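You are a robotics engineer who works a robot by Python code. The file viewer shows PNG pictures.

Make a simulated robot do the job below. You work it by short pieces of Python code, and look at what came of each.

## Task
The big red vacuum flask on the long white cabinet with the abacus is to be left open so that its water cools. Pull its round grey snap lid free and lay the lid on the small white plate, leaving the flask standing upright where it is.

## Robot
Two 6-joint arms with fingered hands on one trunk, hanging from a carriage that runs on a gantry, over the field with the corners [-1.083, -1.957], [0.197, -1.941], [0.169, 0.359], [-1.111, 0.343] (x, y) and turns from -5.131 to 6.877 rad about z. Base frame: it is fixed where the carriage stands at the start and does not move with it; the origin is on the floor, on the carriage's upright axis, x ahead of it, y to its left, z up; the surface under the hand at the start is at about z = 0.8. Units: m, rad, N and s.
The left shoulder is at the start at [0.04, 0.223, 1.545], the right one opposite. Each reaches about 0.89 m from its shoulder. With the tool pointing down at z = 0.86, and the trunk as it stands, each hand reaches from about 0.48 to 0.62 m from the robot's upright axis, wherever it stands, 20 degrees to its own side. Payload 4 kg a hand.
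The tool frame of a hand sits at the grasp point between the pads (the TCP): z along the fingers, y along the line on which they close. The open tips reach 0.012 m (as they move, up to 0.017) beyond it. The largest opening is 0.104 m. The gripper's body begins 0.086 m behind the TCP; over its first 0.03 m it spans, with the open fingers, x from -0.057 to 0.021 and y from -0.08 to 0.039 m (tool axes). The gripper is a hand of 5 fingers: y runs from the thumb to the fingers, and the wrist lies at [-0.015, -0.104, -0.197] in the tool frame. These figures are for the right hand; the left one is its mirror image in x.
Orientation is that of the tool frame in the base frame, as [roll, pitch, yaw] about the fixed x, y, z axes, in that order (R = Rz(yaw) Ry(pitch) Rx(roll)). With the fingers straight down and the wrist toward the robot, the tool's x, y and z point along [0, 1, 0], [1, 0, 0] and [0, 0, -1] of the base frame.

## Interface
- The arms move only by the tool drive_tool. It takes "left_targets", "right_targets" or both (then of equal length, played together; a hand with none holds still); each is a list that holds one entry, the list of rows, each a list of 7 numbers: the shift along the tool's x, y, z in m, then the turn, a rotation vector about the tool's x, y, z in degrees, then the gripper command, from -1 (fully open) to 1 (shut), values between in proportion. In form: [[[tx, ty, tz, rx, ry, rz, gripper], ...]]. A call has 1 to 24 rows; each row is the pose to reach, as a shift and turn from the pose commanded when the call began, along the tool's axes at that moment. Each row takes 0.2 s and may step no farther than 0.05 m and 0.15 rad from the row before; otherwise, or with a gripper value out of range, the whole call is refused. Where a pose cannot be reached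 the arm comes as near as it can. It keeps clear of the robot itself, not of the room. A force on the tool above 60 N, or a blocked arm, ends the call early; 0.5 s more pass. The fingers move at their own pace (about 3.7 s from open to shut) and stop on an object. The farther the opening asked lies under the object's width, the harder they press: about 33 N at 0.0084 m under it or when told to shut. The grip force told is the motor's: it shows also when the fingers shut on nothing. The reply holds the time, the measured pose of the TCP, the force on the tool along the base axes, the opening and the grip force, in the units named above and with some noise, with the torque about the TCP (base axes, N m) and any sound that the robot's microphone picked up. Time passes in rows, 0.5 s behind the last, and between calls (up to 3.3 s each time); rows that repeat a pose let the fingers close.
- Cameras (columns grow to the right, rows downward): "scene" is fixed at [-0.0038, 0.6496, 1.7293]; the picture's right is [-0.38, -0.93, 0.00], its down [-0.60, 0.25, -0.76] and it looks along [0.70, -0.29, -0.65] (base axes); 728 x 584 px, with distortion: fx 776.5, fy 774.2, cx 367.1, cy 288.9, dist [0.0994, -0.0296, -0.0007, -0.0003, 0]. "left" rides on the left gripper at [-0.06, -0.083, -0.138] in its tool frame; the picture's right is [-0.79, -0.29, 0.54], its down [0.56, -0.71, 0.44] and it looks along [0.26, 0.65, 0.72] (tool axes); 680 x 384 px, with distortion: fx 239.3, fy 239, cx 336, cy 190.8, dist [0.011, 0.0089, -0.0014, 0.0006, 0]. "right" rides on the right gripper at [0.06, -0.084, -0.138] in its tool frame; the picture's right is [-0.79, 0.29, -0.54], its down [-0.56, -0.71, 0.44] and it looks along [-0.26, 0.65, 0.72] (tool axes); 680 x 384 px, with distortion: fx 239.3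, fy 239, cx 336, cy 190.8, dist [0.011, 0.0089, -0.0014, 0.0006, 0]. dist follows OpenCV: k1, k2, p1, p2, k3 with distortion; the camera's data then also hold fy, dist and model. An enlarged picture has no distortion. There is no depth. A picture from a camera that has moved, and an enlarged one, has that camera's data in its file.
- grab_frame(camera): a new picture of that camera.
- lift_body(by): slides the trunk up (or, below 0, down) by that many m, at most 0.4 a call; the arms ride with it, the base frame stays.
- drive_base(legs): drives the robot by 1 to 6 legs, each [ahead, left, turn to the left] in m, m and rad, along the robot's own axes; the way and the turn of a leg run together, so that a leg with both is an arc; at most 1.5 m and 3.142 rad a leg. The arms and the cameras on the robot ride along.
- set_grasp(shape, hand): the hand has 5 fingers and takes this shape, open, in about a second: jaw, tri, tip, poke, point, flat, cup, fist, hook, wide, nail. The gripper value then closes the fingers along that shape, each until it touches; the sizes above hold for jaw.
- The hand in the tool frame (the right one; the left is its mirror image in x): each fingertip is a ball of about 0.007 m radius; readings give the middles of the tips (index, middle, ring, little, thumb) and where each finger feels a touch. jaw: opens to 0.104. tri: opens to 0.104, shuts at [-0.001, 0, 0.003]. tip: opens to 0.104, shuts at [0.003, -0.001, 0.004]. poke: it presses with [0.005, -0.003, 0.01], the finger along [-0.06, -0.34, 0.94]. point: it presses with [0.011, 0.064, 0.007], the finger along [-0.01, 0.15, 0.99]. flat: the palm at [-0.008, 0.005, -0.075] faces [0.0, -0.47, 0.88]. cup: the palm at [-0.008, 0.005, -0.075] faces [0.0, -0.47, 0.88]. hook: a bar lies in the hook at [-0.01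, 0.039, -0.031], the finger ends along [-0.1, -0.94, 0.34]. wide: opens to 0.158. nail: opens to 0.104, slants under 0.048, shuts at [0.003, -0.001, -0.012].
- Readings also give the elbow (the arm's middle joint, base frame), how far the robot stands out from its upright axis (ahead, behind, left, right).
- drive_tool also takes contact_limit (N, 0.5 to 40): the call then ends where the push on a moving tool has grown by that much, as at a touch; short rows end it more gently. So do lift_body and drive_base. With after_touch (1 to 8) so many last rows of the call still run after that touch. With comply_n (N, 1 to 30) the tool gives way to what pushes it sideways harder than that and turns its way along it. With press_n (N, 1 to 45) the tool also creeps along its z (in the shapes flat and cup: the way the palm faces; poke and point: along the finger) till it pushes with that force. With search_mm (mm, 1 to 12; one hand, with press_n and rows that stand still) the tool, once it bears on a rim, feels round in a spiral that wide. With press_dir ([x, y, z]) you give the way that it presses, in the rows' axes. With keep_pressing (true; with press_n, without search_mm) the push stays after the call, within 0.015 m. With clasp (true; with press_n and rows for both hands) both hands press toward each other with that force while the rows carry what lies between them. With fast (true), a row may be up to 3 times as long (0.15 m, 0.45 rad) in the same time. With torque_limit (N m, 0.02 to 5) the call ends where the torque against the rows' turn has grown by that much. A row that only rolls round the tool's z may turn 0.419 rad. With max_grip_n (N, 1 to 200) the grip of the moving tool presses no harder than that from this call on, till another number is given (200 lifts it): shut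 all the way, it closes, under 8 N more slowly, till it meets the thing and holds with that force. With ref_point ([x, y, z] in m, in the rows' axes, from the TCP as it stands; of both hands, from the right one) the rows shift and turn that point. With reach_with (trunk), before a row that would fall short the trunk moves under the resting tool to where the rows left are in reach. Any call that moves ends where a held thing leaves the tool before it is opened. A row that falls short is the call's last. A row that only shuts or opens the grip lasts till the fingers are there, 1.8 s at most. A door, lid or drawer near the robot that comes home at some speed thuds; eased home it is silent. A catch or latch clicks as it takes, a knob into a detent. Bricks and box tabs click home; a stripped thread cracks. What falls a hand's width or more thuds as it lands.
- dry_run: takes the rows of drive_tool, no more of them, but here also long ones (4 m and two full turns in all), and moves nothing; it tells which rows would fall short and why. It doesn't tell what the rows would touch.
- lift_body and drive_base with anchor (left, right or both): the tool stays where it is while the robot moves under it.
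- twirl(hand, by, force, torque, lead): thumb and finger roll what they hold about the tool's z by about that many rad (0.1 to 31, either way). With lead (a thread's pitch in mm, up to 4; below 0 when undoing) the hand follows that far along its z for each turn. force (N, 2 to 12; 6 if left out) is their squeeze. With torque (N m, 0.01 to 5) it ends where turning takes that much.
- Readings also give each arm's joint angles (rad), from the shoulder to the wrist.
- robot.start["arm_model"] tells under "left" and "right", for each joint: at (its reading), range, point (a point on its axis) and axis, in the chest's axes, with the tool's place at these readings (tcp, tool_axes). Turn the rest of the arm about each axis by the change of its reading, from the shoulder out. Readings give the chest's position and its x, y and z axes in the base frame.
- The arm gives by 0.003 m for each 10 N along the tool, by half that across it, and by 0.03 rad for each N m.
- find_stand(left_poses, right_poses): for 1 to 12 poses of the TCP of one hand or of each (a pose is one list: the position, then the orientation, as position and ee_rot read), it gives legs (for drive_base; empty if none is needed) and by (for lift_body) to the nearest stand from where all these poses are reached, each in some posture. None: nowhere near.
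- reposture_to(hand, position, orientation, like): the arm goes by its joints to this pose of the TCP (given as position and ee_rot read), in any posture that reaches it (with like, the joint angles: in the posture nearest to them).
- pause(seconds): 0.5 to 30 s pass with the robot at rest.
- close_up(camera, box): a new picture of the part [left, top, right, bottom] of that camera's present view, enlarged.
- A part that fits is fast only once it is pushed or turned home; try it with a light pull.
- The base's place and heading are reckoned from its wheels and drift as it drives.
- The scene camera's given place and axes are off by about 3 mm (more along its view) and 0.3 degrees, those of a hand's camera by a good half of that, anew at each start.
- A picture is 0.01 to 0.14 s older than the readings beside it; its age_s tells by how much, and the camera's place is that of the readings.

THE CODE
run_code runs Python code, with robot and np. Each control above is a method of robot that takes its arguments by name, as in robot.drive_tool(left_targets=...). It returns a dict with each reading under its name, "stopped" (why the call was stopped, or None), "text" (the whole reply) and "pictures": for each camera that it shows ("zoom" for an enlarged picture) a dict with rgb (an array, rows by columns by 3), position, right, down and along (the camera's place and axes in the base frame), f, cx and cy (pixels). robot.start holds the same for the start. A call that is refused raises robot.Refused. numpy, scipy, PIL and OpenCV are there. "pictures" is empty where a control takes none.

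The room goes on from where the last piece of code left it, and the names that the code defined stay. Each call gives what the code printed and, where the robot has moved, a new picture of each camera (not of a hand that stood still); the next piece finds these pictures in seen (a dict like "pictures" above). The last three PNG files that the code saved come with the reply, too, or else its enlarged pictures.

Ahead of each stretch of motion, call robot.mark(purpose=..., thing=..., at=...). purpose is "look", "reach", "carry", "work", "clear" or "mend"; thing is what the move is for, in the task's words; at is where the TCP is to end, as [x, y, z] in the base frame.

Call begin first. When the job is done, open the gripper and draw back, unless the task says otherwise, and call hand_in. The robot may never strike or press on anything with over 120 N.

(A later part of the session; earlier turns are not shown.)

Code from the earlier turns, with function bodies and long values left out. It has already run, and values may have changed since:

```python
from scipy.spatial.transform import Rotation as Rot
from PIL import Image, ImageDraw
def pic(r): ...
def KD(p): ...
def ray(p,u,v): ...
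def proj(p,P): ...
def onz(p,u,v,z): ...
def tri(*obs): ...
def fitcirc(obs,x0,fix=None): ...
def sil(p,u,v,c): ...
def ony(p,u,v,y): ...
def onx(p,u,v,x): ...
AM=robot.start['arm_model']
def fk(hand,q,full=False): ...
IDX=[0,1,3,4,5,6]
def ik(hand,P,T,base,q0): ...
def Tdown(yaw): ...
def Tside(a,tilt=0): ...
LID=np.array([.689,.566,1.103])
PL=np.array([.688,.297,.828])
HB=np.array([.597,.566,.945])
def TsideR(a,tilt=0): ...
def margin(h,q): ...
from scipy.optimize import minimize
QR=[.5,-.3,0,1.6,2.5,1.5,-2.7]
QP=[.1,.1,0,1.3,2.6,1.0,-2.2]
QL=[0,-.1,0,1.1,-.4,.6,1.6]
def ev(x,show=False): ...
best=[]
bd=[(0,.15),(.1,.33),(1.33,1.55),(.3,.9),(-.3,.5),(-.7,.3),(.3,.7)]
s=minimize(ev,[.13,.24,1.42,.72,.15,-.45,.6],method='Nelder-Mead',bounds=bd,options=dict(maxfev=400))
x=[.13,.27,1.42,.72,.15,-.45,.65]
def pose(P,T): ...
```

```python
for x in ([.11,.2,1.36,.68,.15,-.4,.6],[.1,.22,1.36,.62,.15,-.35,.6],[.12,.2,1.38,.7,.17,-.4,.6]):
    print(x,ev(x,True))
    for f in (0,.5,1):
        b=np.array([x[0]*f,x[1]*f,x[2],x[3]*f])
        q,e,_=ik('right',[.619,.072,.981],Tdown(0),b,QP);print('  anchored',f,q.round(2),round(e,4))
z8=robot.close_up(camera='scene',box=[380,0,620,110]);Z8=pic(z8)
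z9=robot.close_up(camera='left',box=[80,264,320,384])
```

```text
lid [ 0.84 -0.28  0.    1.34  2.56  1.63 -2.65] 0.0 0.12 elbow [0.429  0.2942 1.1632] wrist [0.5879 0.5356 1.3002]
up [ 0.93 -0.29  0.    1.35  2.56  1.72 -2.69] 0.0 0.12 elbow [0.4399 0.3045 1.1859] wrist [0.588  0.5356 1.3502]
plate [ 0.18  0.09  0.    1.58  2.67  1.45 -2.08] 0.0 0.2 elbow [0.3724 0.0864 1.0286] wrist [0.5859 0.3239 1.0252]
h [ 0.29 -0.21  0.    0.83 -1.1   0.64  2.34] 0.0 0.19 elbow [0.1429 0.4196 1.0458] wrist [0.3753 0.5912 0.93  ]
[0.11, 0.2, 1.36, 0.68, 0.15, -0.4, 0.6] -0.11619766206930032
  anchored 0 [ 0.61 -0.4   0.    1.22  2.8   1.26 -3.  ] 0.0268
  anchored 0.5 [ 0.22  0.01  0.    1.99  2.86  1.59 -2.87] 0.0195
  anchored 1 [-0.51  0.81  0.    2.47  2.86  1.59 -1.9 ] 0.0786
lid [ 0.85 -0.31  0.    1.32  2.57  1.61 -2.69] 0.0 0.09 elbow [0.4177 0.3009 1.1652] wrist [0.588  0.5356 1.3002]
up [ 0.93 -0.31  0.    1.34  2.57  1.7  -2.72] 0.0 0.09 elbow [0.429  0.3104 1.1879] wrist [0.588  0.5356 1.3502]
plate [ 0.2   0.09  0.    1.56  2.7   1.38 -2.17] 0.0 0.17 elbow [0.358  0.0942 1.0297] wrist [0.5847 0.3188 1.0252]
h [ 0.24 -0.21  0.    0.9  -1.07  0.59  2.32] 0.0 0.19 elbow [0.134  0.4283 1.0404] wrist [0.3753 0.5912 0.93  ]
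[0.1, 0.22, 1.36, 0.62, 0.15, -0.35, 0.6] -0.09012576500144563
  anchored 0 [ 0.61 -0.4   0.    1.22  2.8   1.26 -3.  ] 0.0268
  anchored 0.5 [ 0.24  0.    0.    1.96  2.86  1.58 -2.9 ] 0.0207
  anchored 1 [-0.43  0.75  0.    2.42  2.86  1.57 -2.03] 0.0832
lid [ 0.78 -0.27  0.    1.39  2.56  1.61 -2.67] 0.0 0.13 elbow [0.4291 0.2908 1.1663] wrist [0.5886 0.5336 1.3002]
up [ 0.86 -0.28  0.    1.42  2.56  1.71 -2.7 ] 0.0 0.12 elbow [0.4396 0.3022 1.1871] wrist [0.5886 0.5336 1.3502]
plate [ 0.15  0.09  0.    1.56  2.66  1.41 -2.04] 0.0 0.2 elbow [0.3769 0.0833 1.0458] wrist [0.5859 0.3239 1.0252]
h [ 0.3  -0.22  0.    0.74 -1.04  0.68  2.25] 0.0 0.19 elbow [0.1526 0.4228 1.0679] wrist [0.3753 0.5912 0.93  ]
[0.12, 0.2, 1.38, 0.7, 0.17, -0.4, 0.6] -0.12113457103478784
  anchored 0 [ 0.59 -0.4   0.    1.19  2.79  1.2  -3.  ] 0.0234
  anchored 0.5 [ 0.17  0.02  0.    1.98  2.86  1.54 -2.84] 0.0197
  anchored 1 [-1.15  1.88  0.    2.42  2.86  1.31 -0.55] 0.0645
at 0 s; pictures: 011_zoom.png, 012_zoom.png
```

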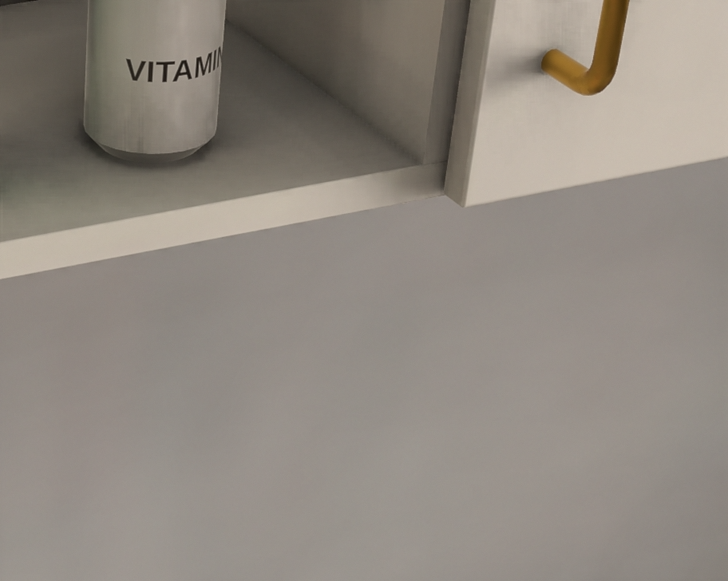

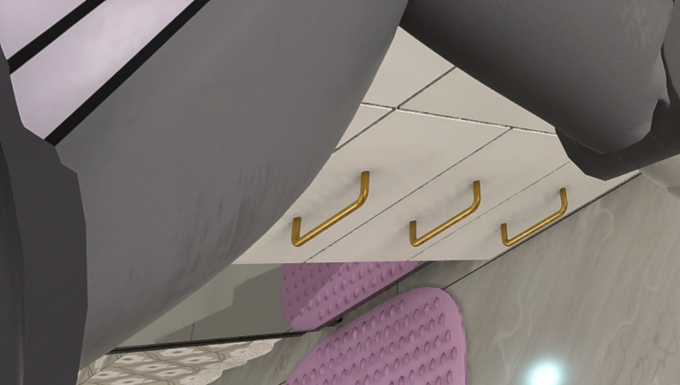

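```python
for xf in(.72,.76,.8,.84):
    F=onx(Z8,445,163,xf);print(F,onz(Z8,225,25,F[2]),onz(Z8,10,10,F[2]))
from scipy.spatial.transform import Slerp
def cur(r,h): return np.array(r[h+'_position']),Rot.from_euler('xyz',r[h+'_ee_rot']).as_matrix()
def g_of(w): return float(np.clip(1-2*w/.104,-1,1))
def rows(start,poses,gs):
    P0,T0=start
    return [[list(map(float,np.r_[T0.T@(P-P0),Rot.from_matrix(T0.T@T).as_rotvec(degrees=True),g])) for (P,T),g in zip(poses,gs)]]
def path(start,end,n,ctrl=(),ease=.5):
    from math import comb
    pts=[start[0]]+[np.array(c) for c in ctrl]+[end[0]];m=len(pts)-1
    sl=Slerp([0,1],Rot.from_matrix([start[1],end[1]]));out=[]
    for i in range(1,n+1):
        t=i/n;t=min(1,(1-ease)*t+ease*(3*t*t-2*t**3))
        out.append((sum(comb(m,k)*t**k*(1-t)**(m-k)*pts[k] for k in range(m+1)),sl(t).as_matrix()))
    return out
def check(h,poses,base,q,every=3):
    for i,(P,T) in enumerate(poses):
        q,e,pts=ik(h,P,T,np.array(base),q)
        if i%every==0 or i==len(poses)-1 or e>1e-3: print(' ',h,i,P.round(3),q.round(2),round(e,4),'elb',pts[3].round(2))
    return q
B=np.array([.12,.19,1.38,.7]);B0=np.array([0,0,1.5446,0]);Rb=Rot.from_euler('z',B[3]).as_matrix()
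def back(P,T): return Rb.T@(np.array(P)-B[:3])+B0[:3],Rb.T@T
A=24
TL=Tside(A)
Lpre=back(HB-.11*TL[:,2],TL);Rpre=back([.62,.42,1.13],Tdown(5))
print(Lpre[0],Rpre[0],ik('left',HB,TL,B,QL)[:2]);ev(list(B)+[.17,-.4,.42],True)
L0=cur(robot.start,'left');R0=cur(robot.start,'right')
print('angle',Rot.from_matrix(L0[1].T@Lpre[1]).magnitude())
n=20
pl=path(L0,Lpre,n,ease=.3);pr=path(R0,Rpre,n)
check('left',pl,B0,AM['left']['at']);check('right',pr,B0,AM['right']['at'])
lt=rows(L0,pl,np.linspace(-1,g_of(.042),n));rt=rows(R0,pr,np.linspace(-1,g_of(.09),n))
print(robot.dry_run(left_targets=lt,right_targets=rt)['text'])
```

```text
[0.72   0.1592 1.3569] [0.8739 0.1725 1.3569] [0.9233 0.2487 1.3569]
[0.76   0.1321 1.3363] [0.9225 0.1461 1.3363] [0.9746 0.2266 1.3363]
[0.8    0.105  1.3158] [0.971  0.1198 1.3158] [1.0258 0.2044 1.3158]
[0.84   0.0779 1.2952] [1.0195 0.0934 1.2952] [1.077  0.1823 1.2952]
[0.559  0.0792 1.1096] [ 0.5306 -0.1462  1.2946] (array([ 0.235 , -0.2837,  0.    ,  0.8405, -0.8488,  0.53  ,  2.0473]), np.float64(2.7750219184979553e-10))
lid [ 0.81 -0.28  0.    1.34  2.56  1.6  -2.64] 0.0 0.12 elbow [0.4307 0.286  1.1733] wrist [0.5886 0.5336 1.3002]
up [ 0.88 -0.29  0.    1.37  2.55  1.69 -2.68] 0.0 0.11 elbow [0.4407 0.2968 1.194 ] wrist [0.5886 0.5336 1.3502]
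plate [ 0.17  0.07  0.    1.54  2.64  1.41 -2.04] 0.0 0.22 elbow [0.3771 0.0831 1.0468] wrist [0.5859 0.3239 1.0252]
h [ 0.24 -0.28  0.    0.84 -0.85  0.53  2.05] 0.0 0.12 elbow [0.1504 0.3814 1.0658] wrist [0.3744 0.5511 0.93  ]
angle 1.6203650900596638
  left 0 [0.256 0.366 0.986] [-0.75  0.48  0.    2.02  0.2  -0.59  0.35] 0.0 elb [-0.15  0.38  1.3 ]
  left 3 [0.298 0.326 1.003] [-0.65  0.45  0.    2.05  0.42 -0.62  0.33] 0.0 elb [-0.12  0.37  1.28]
  left 6 [0.348 0.279 1.024] [-0.53  0.39  0.    2.03  0.63 -0.64  0.31] 0.0 elb [-0.09  0.35  1.25]
  left 9 [0.402 0.228 1.045] [-0.39  0.3   0.    1.97  0.84 -0.63  0.29] 0.0 elb [-0.06  0.32  1.23]
  left 12 [0.455 0.177 1.067] [-0.26  0.18  0.    1.87  1.03 -0.6   0.24] 0.0 elb [-0.02  0.28  1.21]
  left 15 [0.505 0.13  1.088] [-0.14  0.07  0.    1.73  1.25 -0.54  0.15] 0.0 elb [0.02 0.25 1.2 ]
  left 18 [0.547 0.09  1.105] [-0.02 -0.    0.    1.57  1.53 -0.49 -0.02] 0.0 elb [0.06 0.22 1.2 ]
  left 19 [0.559 0.079 1.11 ] [ 0.01 -0.02  0.    1.51  1.64 -0.47 -0.1 ] 0.0 elb [0.07 0.22 1.2 ]
  right 0 [0.617 0.065 0.99 ] [ 0.64 -0.37  0.    0.65  2.56  0.73 -2.67] 0.0 elb [ 0.26 -0.1   1.31]
  right 3 [0.606 0.038 1.029] [ 0.47 -0.38  0.    1.05  2.59  0.94 -2.79] 0.0 elb [ 0.21 -0.09  1.27]
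  right 6 [0.591 0.003 1.08 ] [ 0.37 -0.4   0.    1.37  2.58  1.13 -2.85] 0.0 elb [ 0.18 -0.09  1.26]
  right 7 [ 0.586 -0.01   1.099] [ 0.35 -0.4   0.    1.47  2.58  1.2  -2.86] 0.0012 elb [ 0.18 -0.09  1.26]
  right 8 [ 0.58  -0.024  1.118] [ 0.33 -0.4   0.    1.56  2.58  1.27 -2.87] 0.002 elb [ 0.17 -0.09  1.26]
  right 9 [ 0.575 -0.037  1.138] [ 0.33 -0.4   0.    1.64  2.57  1.34 -2.88] 0.0023 elb [ 0.17 -0.09  1.25]
  right 10 [ 0.569 -0.051  1.158] [ 0.32 -0.4   0.    1.71  2.55  1.4  -2.89] 0.0022 elb [ 0.17 -0.09  1.25]
  right 11 [ 0.564 -0.064  1.177] [ 0.32 -0.4   0.    1.78  2.53  1.47 -2.89] 0.0017 elb [ 0.17 -0.09  1.25]
  right 12 [ 0.559 -0.077  1.196] [ 0.33 -0.4   0.    1.85  2.51  1.53 -2.9 ] 0.0008 elb [ 0.17 -0.09  1.25]
  right 15 [ 0.544 -0.113  1.247] [ 0.38 -0.38  0.    1.99  2.46  1.71 -2.92] 0.0 elb [ 0.19 -0.1   1.26]
  right 18 [ 0.533 -0.14   1.286] [ 0.44 -0.34  0.    2.08  2.43  1.85 -2.93] 0.0 elb [ 0.21 -0.11  1.26]
  right 19 [ 0.531 -0.146  1.295] [ 0.45 -0.33  0.    2.1   2.42  1.89 -2.94] 0.0 elb [ 0.21 -0.11  1.27]
right hand would fall short: row 1, 2, 3, 4, 5, 6, 7, 8, 9, 10, 11, 12, 13, 14, 15, 16, 17, 18, 19, 20 (row 1: the arm would meet the robot's body; short by 0.011 m and 0.017 rad; no clear posture reaches the last pose from here; it does with the tool turned by [0.209, -0.157, 0.0] rad about the base axes; with reach_with the robot looks for a place from which the rows are in reach)
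left fingertips at the last pose, as now bent (base frame): [[0.613, 0.102, 1.12], [0.614, 0.102, 1.099], [0.612, 0.105, 1.078], [0.601, 0.12, 1.054], [0.507, 0.052, 1.109]]
right fingertips at the last pose, as now bent (base frame): [[0.583, -0.171, 1.291], [0.572, -0.188, 1.29], [0.56, -0.206, 1.294], [0.543, -0.223, 1.312], [0.481, -0.112, 1.292]]
at 0 s; pictures: scene
```

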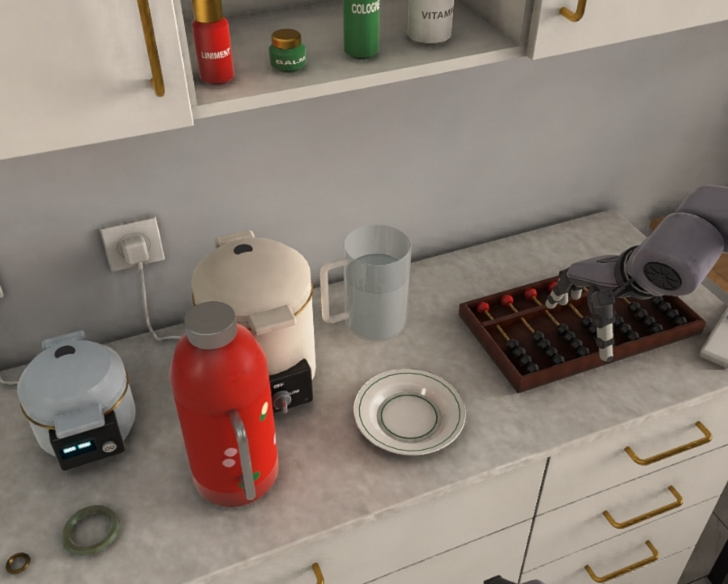

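```python
def fkb(h,q): P,T=fk(h,q);return P+B0[:3],T
def dry(h,poses,start=None,g=-1):
    st=start or (L0 if h=='left' else R0)
    t=robot.dry_run(**{h+'_targets':rows(st,poses,[g]*len(poses))})['text']
    return t.split('\n')[0]
qa=np.array(AM['left']['at'])
for q1 in (0,.25,.5,.8):
    qm=np.array([q1,.1,0,1.0,1.2,-.7,0.]);ps=[fkb('left',qa+(qm-qa)*t) for t in(.25,.5,.75,1)]
    q2s=np.arange(0.05,-.4,-.03)
    for q2 in q2s:
        q=qm.copy();q[1]=q2;ps.append(fkb('left',q))
    print(q1,dry('left',ps)[:230])
print({i+5:round(v,2) for i,v in enumerate(q2s)})
```

```text
0 left hand would fall short: row 14, 15, 16, 17, 18, 19, 20 (row 14: the arm would meet the robot's body; short by 0.014 m and 0.017 rad; no clear posture reaches the last pose from here; with reach_with the robot looks for a place
0.25 left hand would fall short: row 14, 15, 16, 17, 18, 19, 20 (row 14: the arm would meet the robot's body; short by 0.019 m and 0.035 rad; no clear posture reaches the last pose from here; with reach_with the robot looks for a place
0.5 left hand would fall short: row 10, 11, 12, 13, 14, 15, 16, 17, 18, 19, 20 (row 10: the arm would meet the other arm; short by 0.007 m and 0.017 rad; the last pose is in reach with the trunk moved by -0.45 m; with reach_with the r
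0.8 left hand would fall short: row 20 (row 20: the arm would meet the robot's body; short by 0.024 m and 0.035 rad; another posture of the arm reaches the last pose; with reach_with the robot looks for a place from which the rows are
{5: np.float64(0.05), 6: np.float64(0.02), 7: np.float64(-0.01), 8: np.float64(-0.04), 9: np.float64(-0.07), 10: np.float64(-0.1), 11: np.float64(-0.13), 12: np.float64(-0.16), 13: np.float64(-0.19), 14: np.float64(-0.22), 15: np.float64(-0.25), 16: np.float64(-0.28), 17: np.float64(-0.31), 18: np.float64(-0.34), 19: np.float64(-0.37), 20: np.float64(-0.4)}
at 0 s; pictures: scene
```

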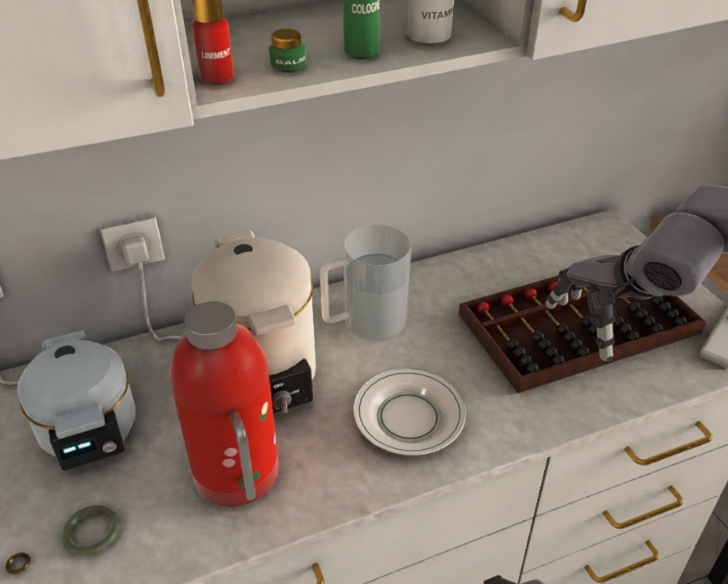

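```python
def margin(h,q):
    rg=np.array(AM[h]['range'])[IDX]
    return float(np.min(np.r_[q[IDX]-rg[:,0],rg[:,1]-q[IDX],1.5*(q[1]-np.interp(q[0],[.3,.55,.75],[-.19,-.26,-.37])),(q[3]-.1)*.5]))
def ev2(x,show=False): return ev(list(x)+[np.radians(26)],show)
for x0 in ([.1,.18,1.3,.6,.2,-.3],[.12,.12,1.33,.75,.17,-.45]):
    s=minimize(ev2,x0,method='Nelder-Mead',bounds=[(0,.15),(.05,.33),(1.22,1.55),(.3,.9),(-.3,.5),(-.7,.3)],options=dict(maxfev=350));print(s.x,s.fun);ev2(s.x,True)
```

```text
[ 0.0847  0.1246  1.2409  0.6486  0.223  -0.3714] -0.10583761533473217
lid [ 1.42 -0.3   0.    0.56  2.7   1.48 -2.51] 0.0 0.11 elbow [0.4538 0.2504 1.2229] wrist [0.5904 0.5283 1.3002]
up [ 1.63 -0.28  0.    0.31  2.75  1.43 -2.48] 0.0 0.11 elbow [0.4543 0.2461 1.2905] wrist [0.5904 0.5283 1.3502]
plate [ 0.44 -0.06  0.    1.6   2.54  1.65 -2.27] 0.0 0.25 elbow [0.376  0.0933 0.9428] wrist [0.5852 0.321  1.0252]
h [ 0.34 -0.13  0.    1.13 -1.47  0.41  2.9 ] 0.0 0.11 elbow [0.1222 0.3767 0.9292] wrist [0.374  0.5586 0.93  ]
[ 0.0752  0.1224  1.3821  0.6567  0.2312 -0.3611] -0.12461739082452862
lid [ 1.31 -0.27  0.    0.35  2.65  1.17 -2.39] 0.0 0.13 elbow [0.4463 0.2437 1.3257] wrist [0.5907 0.5275 1.3002]
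up [ 1.31 -0.28  0.    0.51  2.67  1.32 -2.47] 0.0 0.12 elbow [0.4449 0.2445 1.3248] wrist [0.5907 0.5275 1.3502]
plate [ 0.44 -0.03  0.    1.14  2.54  1.27 -2.03] 0.0 0.3 elbow [0.3752 0.0857 1.0846] wrist [0.585  0.32   1.0252]
h [ 0.58 -0.18  0.    0.35 -0.61  0.67  1.91] 0.0 0.13 elbow [0.1736 0.4039 1.1143] wrist [0.374  0.5586 0.93  ]
at 0 s; pictures: none, as the robot has not moved
```

```python
B=np.array([.082,.122,1.355,.645]);Rb=Rot.from_euler('z',B[3]).as_matrix()
ev2(list(B)+[.22,-.3],True)
A=27;TL=Tside(A);TR=Tdown(12);TP=Tdown(-18)
Lpre=back(HB-.13*TL[:,2],TL);Rpre=back([.61,.39,1.08],Tdown(2))
print(Lpre[0],Rpre[0])
n=15
pl=path(L0,Lpre,n);pr=path(R0,Rpre,n,ctrl=[[.62,-.06,1.07]])
check('left',pl,B0,AM['left']['at']);check('right',pr,B0,AM['right']['at'])
lt=rows(L0,pl,np.linspace(-1,g_of(.042),n));rt=rows(R0,pr,np.linspace(-1,g_of(.09),n))
print(robot.dry_run(left_targets=lt,right_targets=rt)['text'])
Ls=pl[2::3]+[back(HB-.06*TL[:,2],TL)]+[back(HB,TL)]*6
Rs=pr[2::3]+[back([.65,.47,1.14],Tdown(7)),back(LID+[0,0,.04],TR),back(LID,TR),back(LID+[0,0,.06],TR),back([.66,.4,1.13],Tdown(0)),back(PL+[0,0,.12],TP),back(PL,TP)]
print(robot.dry_run(left_targets=rows(L0,Ls,[0]*12),right_targets=rows(R0,Rs,[0]*12))['text'])
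for f in np.linspace(0,1,11):
    Rf=Rot.from_euler('z',B[3]*f).as_matrix();print(round(f,1),(Rf@Lpre[0])[:2]+B[:2]*f,(Rf@Rpre[0])[:2]+B[:2]*f)
```

```text
lid [ 1.29 -0.3   0.    0.48  2.64  1.28 -2.43] 0.0 0.1 elbow [0.4463 0.2435 1.2917] wrist [0.5903 0.5286 1.3002]
up [ 1.34 -0.3   0.    0.53  2.67  1.37 -2.47] 0.0 0.1 elbow [0.4481 0.2456 1.3089] wrist [0.5903 0.5286 1.3502]
plate [ 0.4  -0.04  0.    1.28  2.57  1.32 -2.15] 0.0 0.26 elbow [0.3689 0.078  1.0507] wrist [0.5838 0.3136 1.0252]
h [ 0.44 -0.16  0.    0.66 -0.79  0.55  2.13] 0.0 0.1 elbow [0.1507 0.3836 1.0607] wrist [0.374  0.5586 0.93  ]
[0.6214 0.162  1.1346] [ 0.583  -0.1033  1.2696]
  left 0 [0.26  0.369 0.987] [-0.74  0.49  0.    2.02  0.21 -0.59  0.36] 0.0 elb [-0.14  0.38  1.3 ]
  left 3 [0.328 0.33  1.015] [-0.59  0.51  0.    2.02  0.53 -0.61  0.36] 0.0 elb [-0.1   0.39  1.28]
  left 6 [0.417 0.279 1.052] [-0.36  0.45  0.    1.93  0.89 -0.62  0.33] 0.0 elb [-0.04  0.37  1.24]
  left 9 [0.51  0.226 1.089] [-0.12  0.32  0.    1.75  1.21 -0.59  0.27] 0.0 elb [0.03 0.33 1.22]
  left 12 [0.587 0.182 1.121] [ 0.09  0.21  0.    1.51  1.54 -0.52  0.11] 0.0 elb [0.1  0.29 1.21]
  left 14 [0.621 0.162 1.135] [ 0.19  0.17  0.    1.36  1.76 -0.5  -0.03] 0.0 elb [0.13 0.28 1.22]
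  right 0 [0.619 0.061 0.989] [ 0.65 -0.36  0.    0.63  2.56  0.73 -2.66] 0.0 elb [ 0.26 -0.1   1.31]
  right 3 [0.618 0.018 1.026] [ 0.5  -0.34  0.    1.01  2.61  0.94 -2.75] 0.0 elb [ 0.22 -0.11  1.28]
  right 6 [ 0.612 -0.03   1.086] [ 0.43 -0.33  0.    1.34  2.6   1.17 -2.76] 0.0 elb [ 0.2  -0.11  1.26]
  right 9 [ 0.602 -0.07   1.161] [ 0.43 -0.34  0.    1.6   2.55  1.43 -2.76] 0.0 elb [ 0.2  -0.11  1.26]
  right 12 [ 0.589 -0.095  1.234] [ 0.49 -0.36  0.    1.77  2.45  1.65 -2.78] 0.0 elb [ 0.22 -0.1   1.27]
  right 14 [ 0.583 -0.103  1.27 ] [ 0.53 -0.38  0.    1.83  2.4   1.74 -2.8 ] 0.0 elb [ 0.23 -0.1   1.28]
right hand would fall short: row 1, 2, 3, 4, 5, 6, 7, 8, 9, 10, 11, 12, 13, 14, 15 (row 1: the arm would meet the robot's body; short by 0.013 m and 0.017 rad; no clear posture reaches the last pose from here; it does with the tool turned by [0.157, 0.209, 0.0] rad about the base axes; with reach_with the robot looks for a place from which the rows are in reach)
left fingertips at the last pose, as now bent (base frame): [[0.675, 0.185, 1.145], [0.676, 0.185, 1.124], [0.674, 0.188, 1.103], [0.663, 0.203, 1.079], [0.569, 0.134, 1.134]]
right fingertips at the last pose, as now bent (base frame): [[0.636, -0.128, 1.266], [0.625, -0.145, 1.265], [0.613, -0.163, 1.269], [0.596, -0.18, 1.287], [0.534, -0.07, 1.267]]
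right hand would fall short: row 1, 2, 3, 4, 5, 6, 7 (row 1: the arm would meet the robot's body; short by 0.048 m and 0.105 rad; another posture of the arm reaches the last pose; with reach_with the robot looks for a place from which the rows are in reach)
left fingertips at the last pose, as now bent (base frame): [[0.732, 0.068, 1.145], [0.733, 0.068, 1.124], [0.732, 0.071, 1.103], [0.72, 0.086, 1.079], [0.626, 0.018, 1.134]]
right fingertips at the last pose, as now bent (base frame): [[0.631, -0.265, 1.014], [0.614, -0.278, 1.013], [0.597, -0.29, 1.017], [0.575, -0.301, 1.035], [0.555, -0.176, 1.015]]
0.0 [0.6214 0.162 ] [ 0.583  -0.1033]
0.1 [0.6179 0.2139] [ 0.5967 -0.0533]
0.2 [0.6118 0.265 ] [ 0.6079 -0.003 ]
0.3 [0.6032 0.315 ] [0.6166 0.0474]
0.4 [0.5923 0.364 ] [0.6229 0.0977]
0.5 [0.579  0.4116] [0.6267 0.1478]
0.6 [0.5635 0.4577] [0.6281 0.1976]
0.7 [0.5458 0.5023] [0.6271 0.2469]
0.8 [0.5262 0.5451] [0.6237 0.2954]
0.9 [0.5046 0.586 ] [0.618  0.3432]
1.0 [0.4812 0.625 ] [0.61 0.39]
at 0 s; pictures: scene
```

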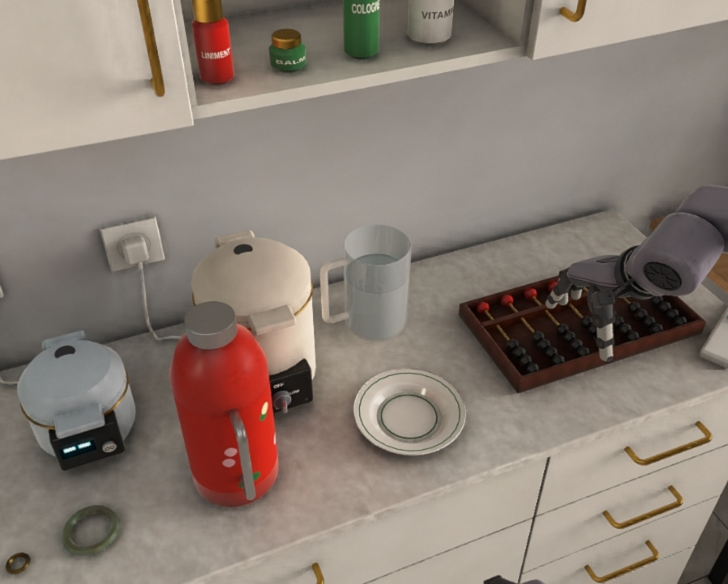

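```python
def check(h,poses,base,q,every=2):
    for i,(P,T) in enumerate(poses):
        q,e,pts=ik(h,P,T,np.array(base),q)
        if i%every==0 or i==len(poses)-1 or e>1e-3: print(' ',h,i,P.round(3),q.round(2),round(e,4),'m',round(margin(h,q),2))
    return q
RP=(np.array([.635,.30,1.07]),Tdown(2));Rpre=back(*RP);print(Rpre[0])
pr=path(R0,Rpre,n,ctrl=[[.65,-.09,1.02]])
q=check('right',pr,B0,AM['right']['at'])
lt=rows(L0,pl,np.linspace(-1,g_of(.042),n));rt=rows(R0,pr,np.linspace(-1,-1,n))
print(robot.dry_run(left_targets=lt,right_targets=rt)['text'])
p2=path(RP,(LID+[0,0,.04],TR),10,ctrl=[[.69,.42,1.17]]);q=check('right',p2,B,q)
p3=path((LID+[0,0,.05],TR),(PL+[0,0,.03],TP),14,ctrl=[[.70,.33,1.19],[.688,.297,1.1]]);q=check('right',p3,B,q)
Rs=pr[2::3]+[back(*p) for p in p2[1::2]+p3]
Ls=pl[2::3]+[back(HB-.06*TL[:,2],TL)];Ls+=[back(HB,TL)]*(len(Rs)-len(Ls))
print(robot.dry_run(left_targets=rows(L0,Ls,[0]*24),right_targets=rows(R0,Rs,[0]*24))['text'])
print(np.linalg.norm(np.diff([p[0] for p in pr],axis=0),axis=1).max(),np.linalg.norm(np.diff([p[0] for p in pl],axis=0),axis=1).max())
```

```text
[ 0.5489 -0.1902  1.2596]
  right 0 [0.621 0.059 0.985] [ 0.68 -0.35  0.    0.57  2.55  0.7  -2.64] 0.0 m -0.03
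  right 2 [0.626 0.024 0.998] [ 0.58 -0.32  0.    0.8   2.61  0.81 -2.7 ] 0.0 m -0.06
  right 4 [ 0.626 -0.019  1.022] [ 0.5  -0.28  0.    1.03  2.65  0.95 -2.74] 0.0 m -0.06
  right 6 [ 0.62  -0.064  1.059] [ 0.44 -0.25  0.    1.27  2.68  1.11 -2.75] 0.0 m -0.03
  right 8 [ 0.606 -0.106  1.108] [ 0.4  -0.21  0.    1.51  2.7   1.31 -2.76] 0.0 m 0.02
  right 10 [ 0.587 -0.143  1.163] [ 0.39 -0.17  0.    1.72  2.7   1.51 -2.76] 0.0 m 0.07
  right 12 [ 0.566 -0.171  1.218] [ 0.41 -0.13  0.    1.89  2.69  1.71 -2.77] 0.0 m 0.14
  right 14 [ 0.549 -0.19   1.26 ] [ 0.45 -0.09  0.    2.01  2.68  1.87 -2.79] 0.0 m 0.14
right hand would fall short: row 1, 2, 3, 4, 5, 6, 7, 8, 9, 10, 11, 12, 13, 14, 15 (row 1: the arm would meet the robot's body; short by 0.013 m and 0.017 rad; another posture of the arm reaches the last pose; with reach_with the robot looks for a place from which the rows are in reach)
left fingertips at the last pose, as now bent (base frame): [[0.675, 0.185, 1.145], [0.676, 0.185, 1.124], [0.674, 0.188, 1.103], [0.663, 0.203, 1.079], [0.569, 0.134, 1.134]]
right fingertips at the last pose, as now bent (base frame): [[0.602, -0.214, 1.256], [0.59, -0.232, 1.255], [0.578, -0.249, 1.259], [0.561, -0.267, 1.277], [0.499, -0.156, 1.257]]
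  right 0 [0.642 0.315 1.082] [ 0.51 -0.12  0.    1.96  2.66  1.87 -2.8 ] 0.0 m 0.14
  right 2 [0.66  0.364 1.113] [ 0.66 -0.17  0.    1.79  2.62  1.85 -2.81] 0.0 m 0.16
  right 4 [0.676 0.426 1.138] [ 0.83 -0.23  0.    1.53  2.6   1.77 -2.76] 0.0 m 0.17
  right 6 [0.686 0.492 1.148] [ 1.01 -0.27  0.    1.19  2.61  1.65 -2.66] 0.0 m 0.13
  right 8 [0.689 0.547 1.146] [ 1.21 -0.3   0.    0.77  2.64  1.47 -2.53] 0.0 m 0.11
  right 9 [0.689 0.566 1.143] [ 1.33 -0.3   0.    0.51  2.66  1.35 -2.45] 0.0 m 0.1
  right 0 [0.69  0.537 1.157] [ 1.18 -0.29  0.    0.86  2.64  1.53 -2.56] 0.0 m 0.11
  right 2 [0.693 0.464 1.161] [ 0.98 -0.24  0.    1.29  2.61  1.72 -2.69] 0.0 m 0.16
  right 4 [0.694 0.395 1.148] [ 0.84 -0.17  0.    1.57  2.61  1.84 -2.74] 0.0 m 0.17
  right 6 [0.693 0.343 1.11 ] [ 0.7  -0.09  0.    1.72  2.63  1.86 -2.69] 0.0 m 0.15
  right 8 [0.691 0.313 1.046] [ 0.56 -0.05  0.    1.74  2.63  1.79 -2.58] 0.0 m 0.22
  right 10 [0.689 0.301 0.966] [ 0.45 -0.04  0.    1.65  2.62  1.64 -2.42] 0.0 m 0.25
  right 12 [0.688 0.297 0.888] [ 0.4  -0.05  0.    1.47  2.58  1.47 -2.25] 0.0 m 0.26
  right 13 [0.688 0.297 0.858] [ 0.4  -0.05  0.    1.38  2.57  1.4  -2.19] 0.0 m 0.25
left hand would fall short: row 7 (row 7: the arm would meet the other arm; short by 0.022 m and 0.0 rad; the last pose is in reach with the trunk moved by -0.1 m; with reach_with the robot looks for a place from which the rows are in reach)
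right hand would fall short: row 1, 2, 3, 4, 5, 6, 7 (row 1: the arm would meet the robot's body; short by 0.05 m and 0.105 rad; another posture of the arm reaches the last pose; with reach_with the robot looks for a place from which the rows are in reach)
left fingertips at the last pose, as now bent (base frame): [[0.732, 0.068, 1.145], [0.733, 0.068, 1.124], [0.732, 0.071, 1.103], [0.72, 0.086, 1.079], [0.626, 0.018, 1.134]]
right fingertips at the last pose, as now bent (base frame): [[0.631, -0.265, 1.044], [0.614, -0.278, 1.043], [0.597, -0.29, 1.047], [0.575, -0.301, 1.065], [0.555, -0.176, 1.045]]
0.03471365160644467 0.038327041574709154
at 0 s; pictures: scene
```

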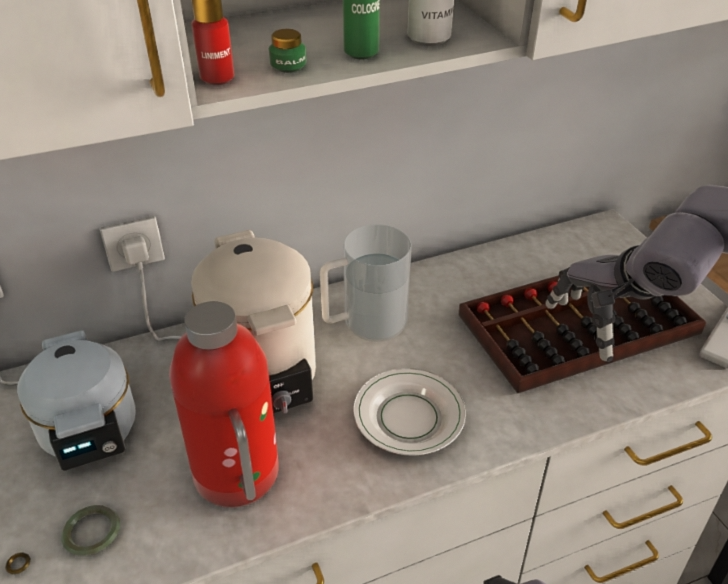

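```python
pr=path(R0,Rpre,n,ctrl=[[.685,-.13,.985]])
q=check('right',pr,B0,AM['right']['at'])
rt=rows(R0,pr,np.linspace(-1,-1,n))
print(robot.dry_run(left_targets=lt,right_targets=rt)['text'])
Rs=[pr[i] for i in(1,3,5,8,11,14)]+[back(*p) for p in p2[1::2]+p3[1::2]]
Ls=[pl[i] for i in(1,3,5,8,11,14)]+[back(HB-.06*TL[:,2],TL)];Ls+=[back(HB,TL)]*(len(Rs)-len(Ls))
print(robot.dry_run(left_targets=rows(L0,Ls,[0]*24),right_targets=rows(R0,Rs,[0]*24))['text'])
print(np.linalg.norm(np.diff([p[0] for p in pr],axis=0),axis=1).max())
```

```text
right 0 [0.624 0.056 0.982] [ 0.71 -0.34  0.    0.52  2.55  0.68 -2.62] 0.0 m 0.0
  right 2 [0.635 0.014 0.989] [ 0.64 -0.29  0.    0.69  2.62  0.76 -2.67] 0.0 m 0.02
  right 4 [ 0.64  -0.035  1.007] [ 0.57 -0.24  0.    0.9   2.68  0.88 -2.71] 0.0 m 0.05
  right 6 [ 0.637 -0.084  1.042] [ 0.5  -0.19  0.    1.14  2.73  1.04 -2.73] 0.0 m 0.09
  right 8 [ 0.623 -0.125  1.091] [ 0.44 -0.15  0.    1.4   2.75  1.25 -2.73] 0.0 m 0.11
  right 10 [ 0.599 -0.157  1.151] [ 0.41 -0.12  0.    1.65  2.75  1.48 -2.73] 0.0 m 0.12
  right 12 [ 0.572 -0.178  1.212] [ 0.42 -0.1   0.    1.86  2.72  1.7  -2.75] 0.0 m 0.14
  right 14 [ 0.549 -0.19   1.26 ] [ 0.45 -0.09  0.    2.01  2.68  1.87 -2.79] 0.0 m 0.14
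every row is in reach
left fingertips at the last pose, as now bent (base frame): [[0.675, 0.185, 1.145], [0.676, 0.185, 1.124], [0.674, 0.188, 1.103], [0.663, 0.203, 1.079], [0.569, 0.134, 1.134]]
right fingertips at the last pose, as now bent (base frame): [[0.602, -0.214, 1.256], [0.59, -0.232, 1.255], [0.578, -0.249, 1.259], [0.561, -0.267, 1.277], [0.499, -0.156, 1.257]]
every row is in reach
left fingertips at the last pose, as now bent (base frame): [[0.732, 0.068, 1.145], [0.733, 0.068, 1.124], [0.732, 0.071, 1.103], [0.72, 0.086, 1.079], [0.626, 0.018, 1.134]]
right fingertips at the last pose, as now bent (base frame): [[0.631, -0.265, 1.044], [0.614, -0.278, 1.043], [0.597, -0.29, 1.047], [0.575, -0.301, 1.065], [0.555, -0.176, 1.045]]
0.036319187880117516
at 0 s; pictures: scene
```

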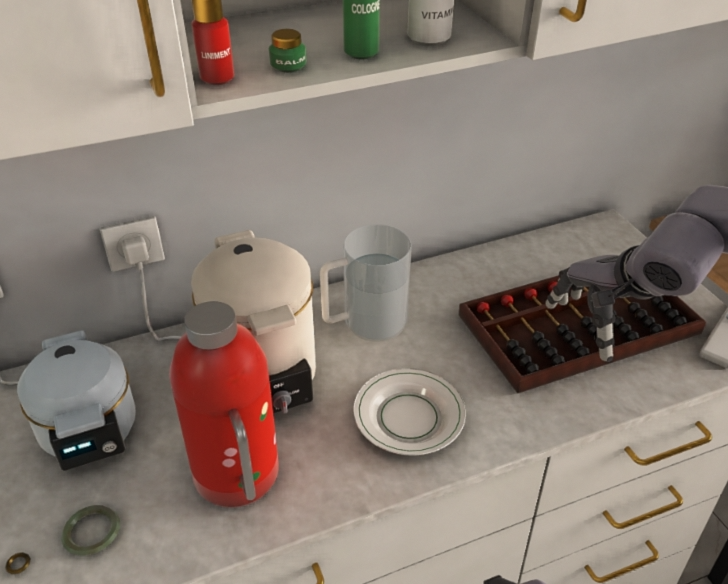

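```python
def show(r,hs=('left','right')):
    print('stopped',r['stopped'],'t',r['time'],r.get('robot x, y, heading'),r.get('chest position'))
    for h in hs: print(h,*[f"{k}={r.get(h+'_'+k)}" for k in('position','ee_rot','contact_force','moment','opening','gripper_force','joint angles')])
Lpre=back(HB-.145*TL[:,2],TL);pl=path(L0,Lpre,n);lt=rows(L0,pl,np.linspace(-1,g_of(.042),n))
robot.mark(purpose='reach',thing='red vacuum flask and its grey snap lid',at=list(map(float,Rpre[0])))
r=robot.set_grasp(shape='tri',hand='right')
r=robot.drive_tool(left_targets=lt,right_targets=rt);show(r)
if not r['stopped'] and np.linalg.norm(cur(r,'right')[0]-Rpre[0])<.02 and np.linalg.norm(cur(r,'left')[0]-Lpre[0])<.02:
    P1=r['pictures']
    robot.mark(purpose='reach',thing='red vacuum flask and its grey snap lid',at=list(map(float,RP[0])))
    r=robot.lift_body(by=float(B[2]-r['chest position'][2]));show(r)
    if not r['stopped']:
        v=Rot.from_euler('z',-B[3]/2).apply([B[0],B[1],0])/np.sinc(B[3]/2/np.pi)
        r=robot.drive_base(legs=[[float(v[0]),float(v[1]),float(B[3])]]);print(r['text'])
```

```text
stopped None t 4.5 [0.0009, -0.0011, -0.006] [0.0001, -0.0008, 1.5446]
left position=[0.6141, 0.1758, 1.1351] ee_rot=[-1.302, 1.569, -2.421] contact_force=[-0.3, -0.5, 0.1] moment=[0.01, -0.05, 0.01] opening=0.0414 gripper_force=0.0 joint angles=[0.168, 0.199, 0.0, 1.386, 1.789, -0.508, -0.023]
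right position=[0.5476, -0.1912, 1.2605] ee_rot=[-3.139, -0.001, 0.957] contact_force=[0.0, 0.0, 0.2] moment=[-0.02, 0.01, -0.01] opening=0.1038 gripper_force=0.0 joint angles=[0.452, -0.086, 0.0, 2.011, 2.683, 1.874, -2.784]
stopped None t 7.4 [0.0009, -0.0011, -0.006] [-0.0003, -0.0002, 1.3556]
left position=[0.6142, 0.1764, 0.9467] ee_rot=[-1.302, 1.569, -2.421] contact_force=[0.1, 0.9, 0.4] moment=[-0.01, -0.02, 0.04] opening=0.0422 gripper_force=0.0 joint angles=[0.168, 0.199, 0.0, 1.388, 1.784, -0.508, -0.017]
right position=[0.5484, -0.193, 1.0708] ee_rot=[-3.139, 0.001, 0.957] contact_force=[-0.1, 0.9, 0.0] moment=[0.03, -0.02, 0.01] opening=0.1038 gripper_force=0.0 joint angles=[0.45, -0.086, 0.0, 2.012, 2.681, 1.876, -2.786]
time: 9.9
left_position: [0.4664, 0.6349, 0.9471]
left_ee_rot: [-1.88, 1.566, -2.347]
left_contact_force: [0.4, -0.5, 0.8]
left_moment: [-0.01, 0.01, 0.0]
left_opening: 0.0422
left_gripper_force: 0.1
left_shape: jaw
left_fingertips: [[-0.0081, 0.0281, 0.0039], [0.0101, 0.0277, 0.0035], [0.0281, 0.0294, 0.0004], [0.049, 0.0287, -0.0118], [0.0008, -0.0286, 0.0029]]
left_joint angles: [0.168, 0.199, 0.0, 1.386, 1.785, -0.508, -0.021]
left_elbow: [0.0082, 0.4316, 1.0272]
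right_position: [0.6354, 0.3025, 1.0693]
right_ee_rot: [-3.142, 0.001, 1.607]
right_contact_force: [-0.5, 0.4, -0.6]
right_moment: [0.02, 0.01, -0.01]
right_opening: 0.1038
right_gripper_force: 0.1
right_shape: tri
right_fingertips: [[0.0108, 0.0586, 0.0026], [-0.0104, 0.0585, 0.0037], [-0.0258, -0.0066, -0.0555], [-0.0415, -0.0098, -0.062], [-0.0001, -0.0602, 0.0018]]
right_joint angles: [0.45, -0.086, 0.0, 2.011, 2.681, 1.874, -2.786]
right_elbow: [0.3727, 0.1025, 1.0584]
trunk travel left (down, up): [-0.528, 0.272]
robot x, y, heading: [0.084, 0.1251, 0.654]
stands out: [0.658, 0.094, 0.357, 0.283]
chest position: [0.0839, 0.1243, 1.3548]
chest axes: [[0.7958, 0.6055, 0.0001], [-0.6055, 0.7958, 0.0001], [0.0, -0.0001, 1.0]]
at 10 s; pictures: scene, right, left
```

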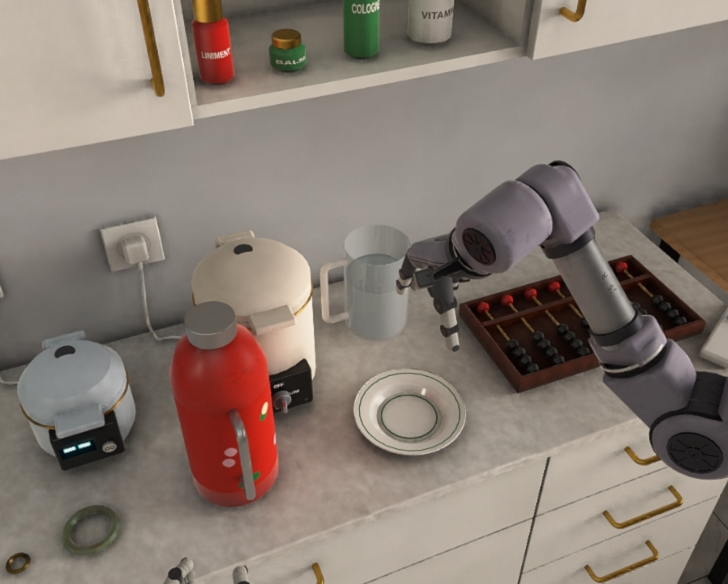

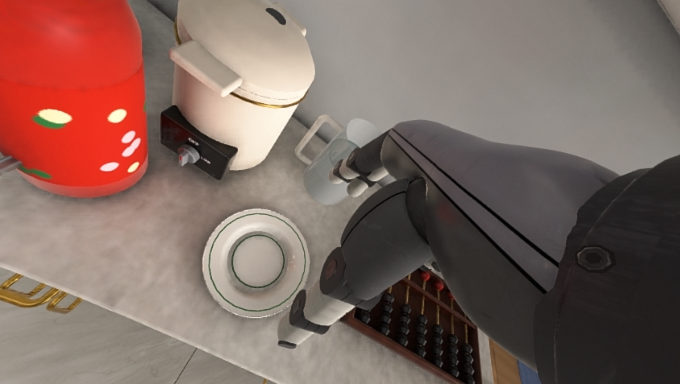

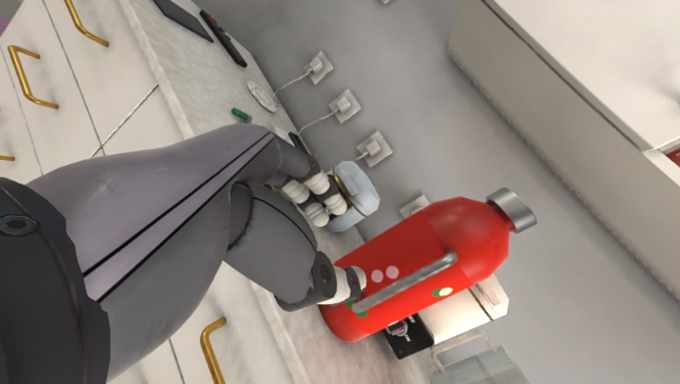

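```python
S1=dict(seen);r1=r
def circ(c,rad,n=36): th=np.linspace(0,2*np.pi,n,endpoint=False);return np.array(c)+np.c_[rad*np.cos(th),rad*np.sin(th),0*th]
def overlay(p,sets,name):
    im=Image.fromarray(np.array(p['rgb']).astype(np.uint8));d=ImageDraw.Draw(im)
    for P in sets:
        for u,v in proj(p,P): d.ellipse([u-1.3,v-1.3,u+1.3,v+1.3],fill=(0,255,255))
    im.save(name)
bar=np.array([[.597,.566,z] for z in np.arange(.87,1.0,.01)])
model=[bar,circ([.689,.566,1.1064],.03),circ([.689,.566,1.0827],.03),circ([.689,.566,.805],.06),circ([.688,.297,.8076],.0418),circ([.688,.297,.8234],.0845)]
def tips(r,h): P,T=cur(r,h);return np.array(r[h+'_fingertips'])@T.T+P
ZA=pic(robot.close_up(camera='left',box=[310,180,560,350]));overlay(ZA,model,'a.png')
ZB=pic(robot.close_up(camera='right',box=[0,130,330,330]));overlay(ZB,model,'b.png')
ZC=pic(robot.close_up(camera='scene',box=[130,260,500,584]));overlay(ZC,model+[tips(r,'left'),tips(r,'right')],'c.png')
print('upper cabinet corner',tri((S1['scene'],193,125),(S1['left'],643,152)))
```

```text
upper cabinet corner (array([0.7963, 0.5357, 1.296 ]), [0.0022032046237078933, 0.0022032046237079497])
at 10 s; pictures: a.png, b.png, c.png
```

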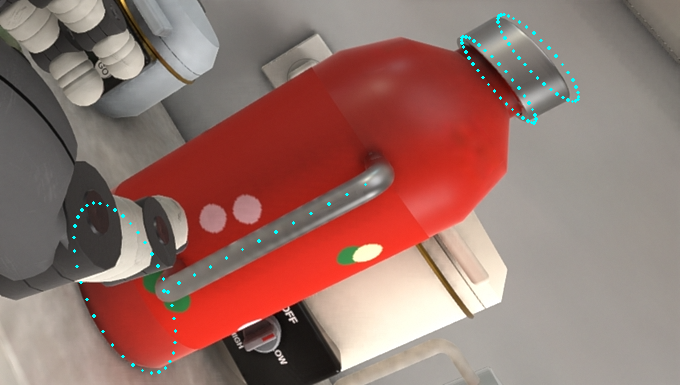

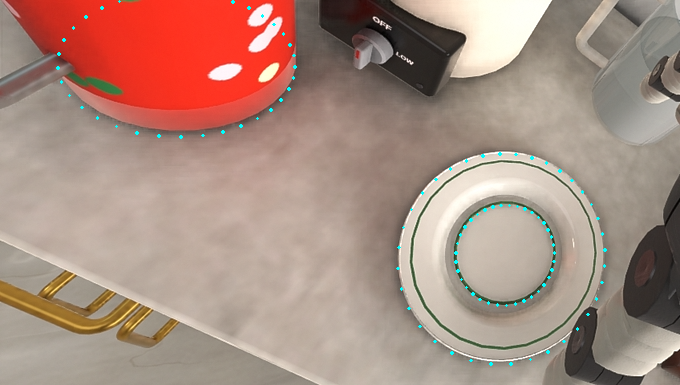

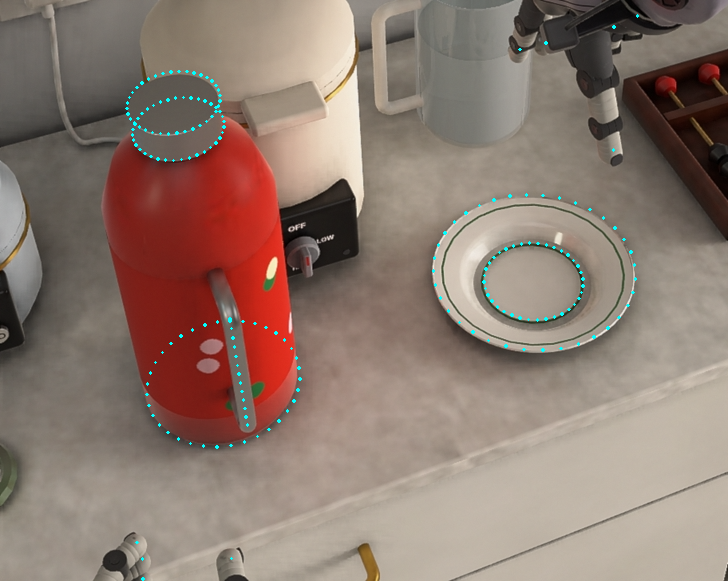

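```python
HB=np.array([.597,.5645,.945])
Lc=cur(r,'left');Rc=cur(r,'right');n=11
Lg=(HB-.025*TL[:,2],TL);Rg=(LID+[0,0,.035],TR)
pl=path(Lc,Lg,n);pr=path(Rc,Rg,n,ctrl=[[.69,.42,1.18]])
lt=rows(Lc,pl,[g_of(.042)]*n);rt=rows(Rc,pr,np.linspace(-1,g_of(.086),n))
d=robot.dry_run(left_targets=lt,right_targets=rt)['text'];print(d)
if d.startswith('every'):
    robot.mark(purpose='reach',thing='grey snap lid and the handle of the red vacuum flask',at=list(map(float,Rg[0])))
    r=robot.drive_tool(left_targets=lt,right_targets=rt);show(r);print(r['left_fingertips'],r['right_fingertips'])
```

```text
every row is in reach
left fingertips at the last pose, as now bent (base frame): [[0.591, 0.599, 0.952], [0.591, 0.599, 0.934], [0.588, 0.601, 0.916], [0.577, 0.607, 0.895], [0.564, 0.548, 0.944]]
right fingertips at the last pose, as now bent (base frame): [[0.744, 0.589, 1.136], [0.749, 0.568, 1.135], [0.688, 0.539, 1.194], [0.689, 0.523, 1.201], [0.631, 0.553, 1.137]]
stopped None t 12.5 [0.0841, 0.1253, 0.654] [0.0839, 0.1243, 1.3548]
left position=[0.5754, 0.5754, 0.9439] ee_rot=[-1.53, 1.566, -1.997] contact_force=[0.9, -0.1, 0.2] moment=[0.02, 0.03, 0.01] opening=0.0422 gripper_force=0.1 joint angles=[0.333, -0.044, 0.0, 1.175, 1.649, -0.457, -0.133]
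right position=[0.6884, 0.5648, 1.1387] ee_rot=[-3.141, 0.003, 1.778] contact_force=[-0.6, 0.2, -0.4] moment=[-0.02, -0.01, 0.01] opening=0.0855 gripper_force=0.0 joint angles=[1.286, -0.3, 0.0, 0.588, 2.644, 1.382, -2.463]
[[-0.0081, 0.0281, 0.0039], [0.0101, 0.0277, 0.0035], [0.0281, 0.0294, 0.0004], [0.049, 0.0287, -0.0118], [0.0008, -0.0286, 0.0029]] [[0.0103, 0.0498, 0.0043], [-0.0103, 0.0508, 0.0036], [-0.0258, -0.0066, -0.0555], [-0.0415, -0.0098, -0.062], [0.0006, -0.0507, 0.0025]]
at 12 s; pictures: scene, right, left
```

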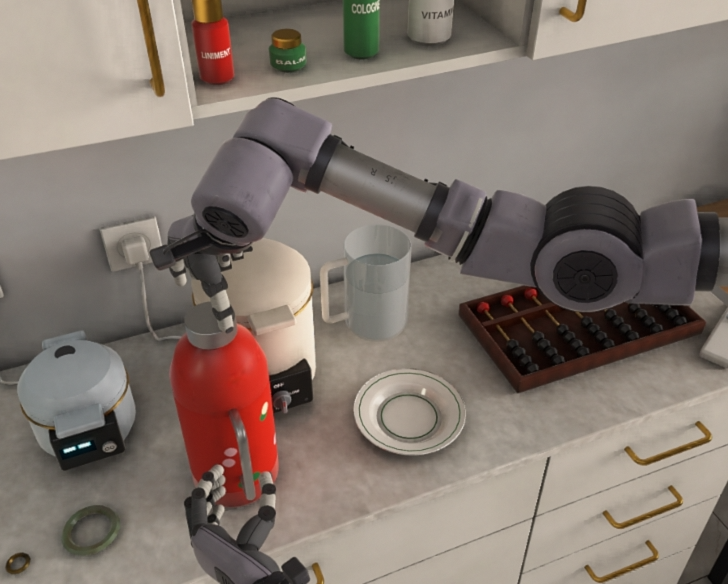

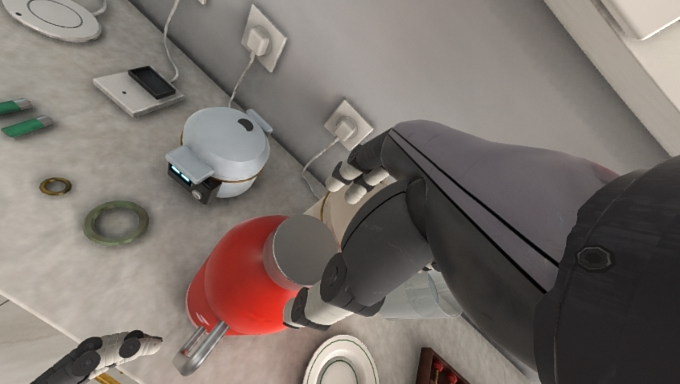

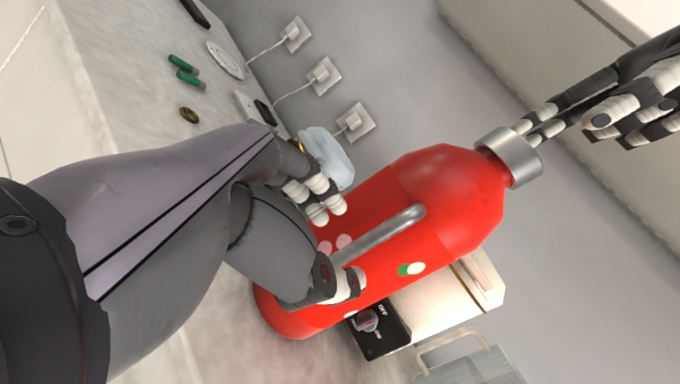

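```python
bar=np.array([[HB[0],HB[1],z] for z in np.arange(.87,1.0,.01)]);model[0]=bar
ZD=pic(robot.close_up(camera='left',box=[290,110,570,300]));overlay(ZD,model[:3]+[tips(r,'left'),tips(r,'right')],'a.png')
ZE=pic(robot.close_up(camera='right',box=[230,200,390,300]));overlay(ZE,model[:3],'b.png')
ZF=pic(robot.close_up(camera='right',box=[110,300,260,384]));overlay(ZF,model[:3]+[tips(r,'left')],'c.png')
```

```text
at 12 s; pictures: a.png, b.png, c.png
```

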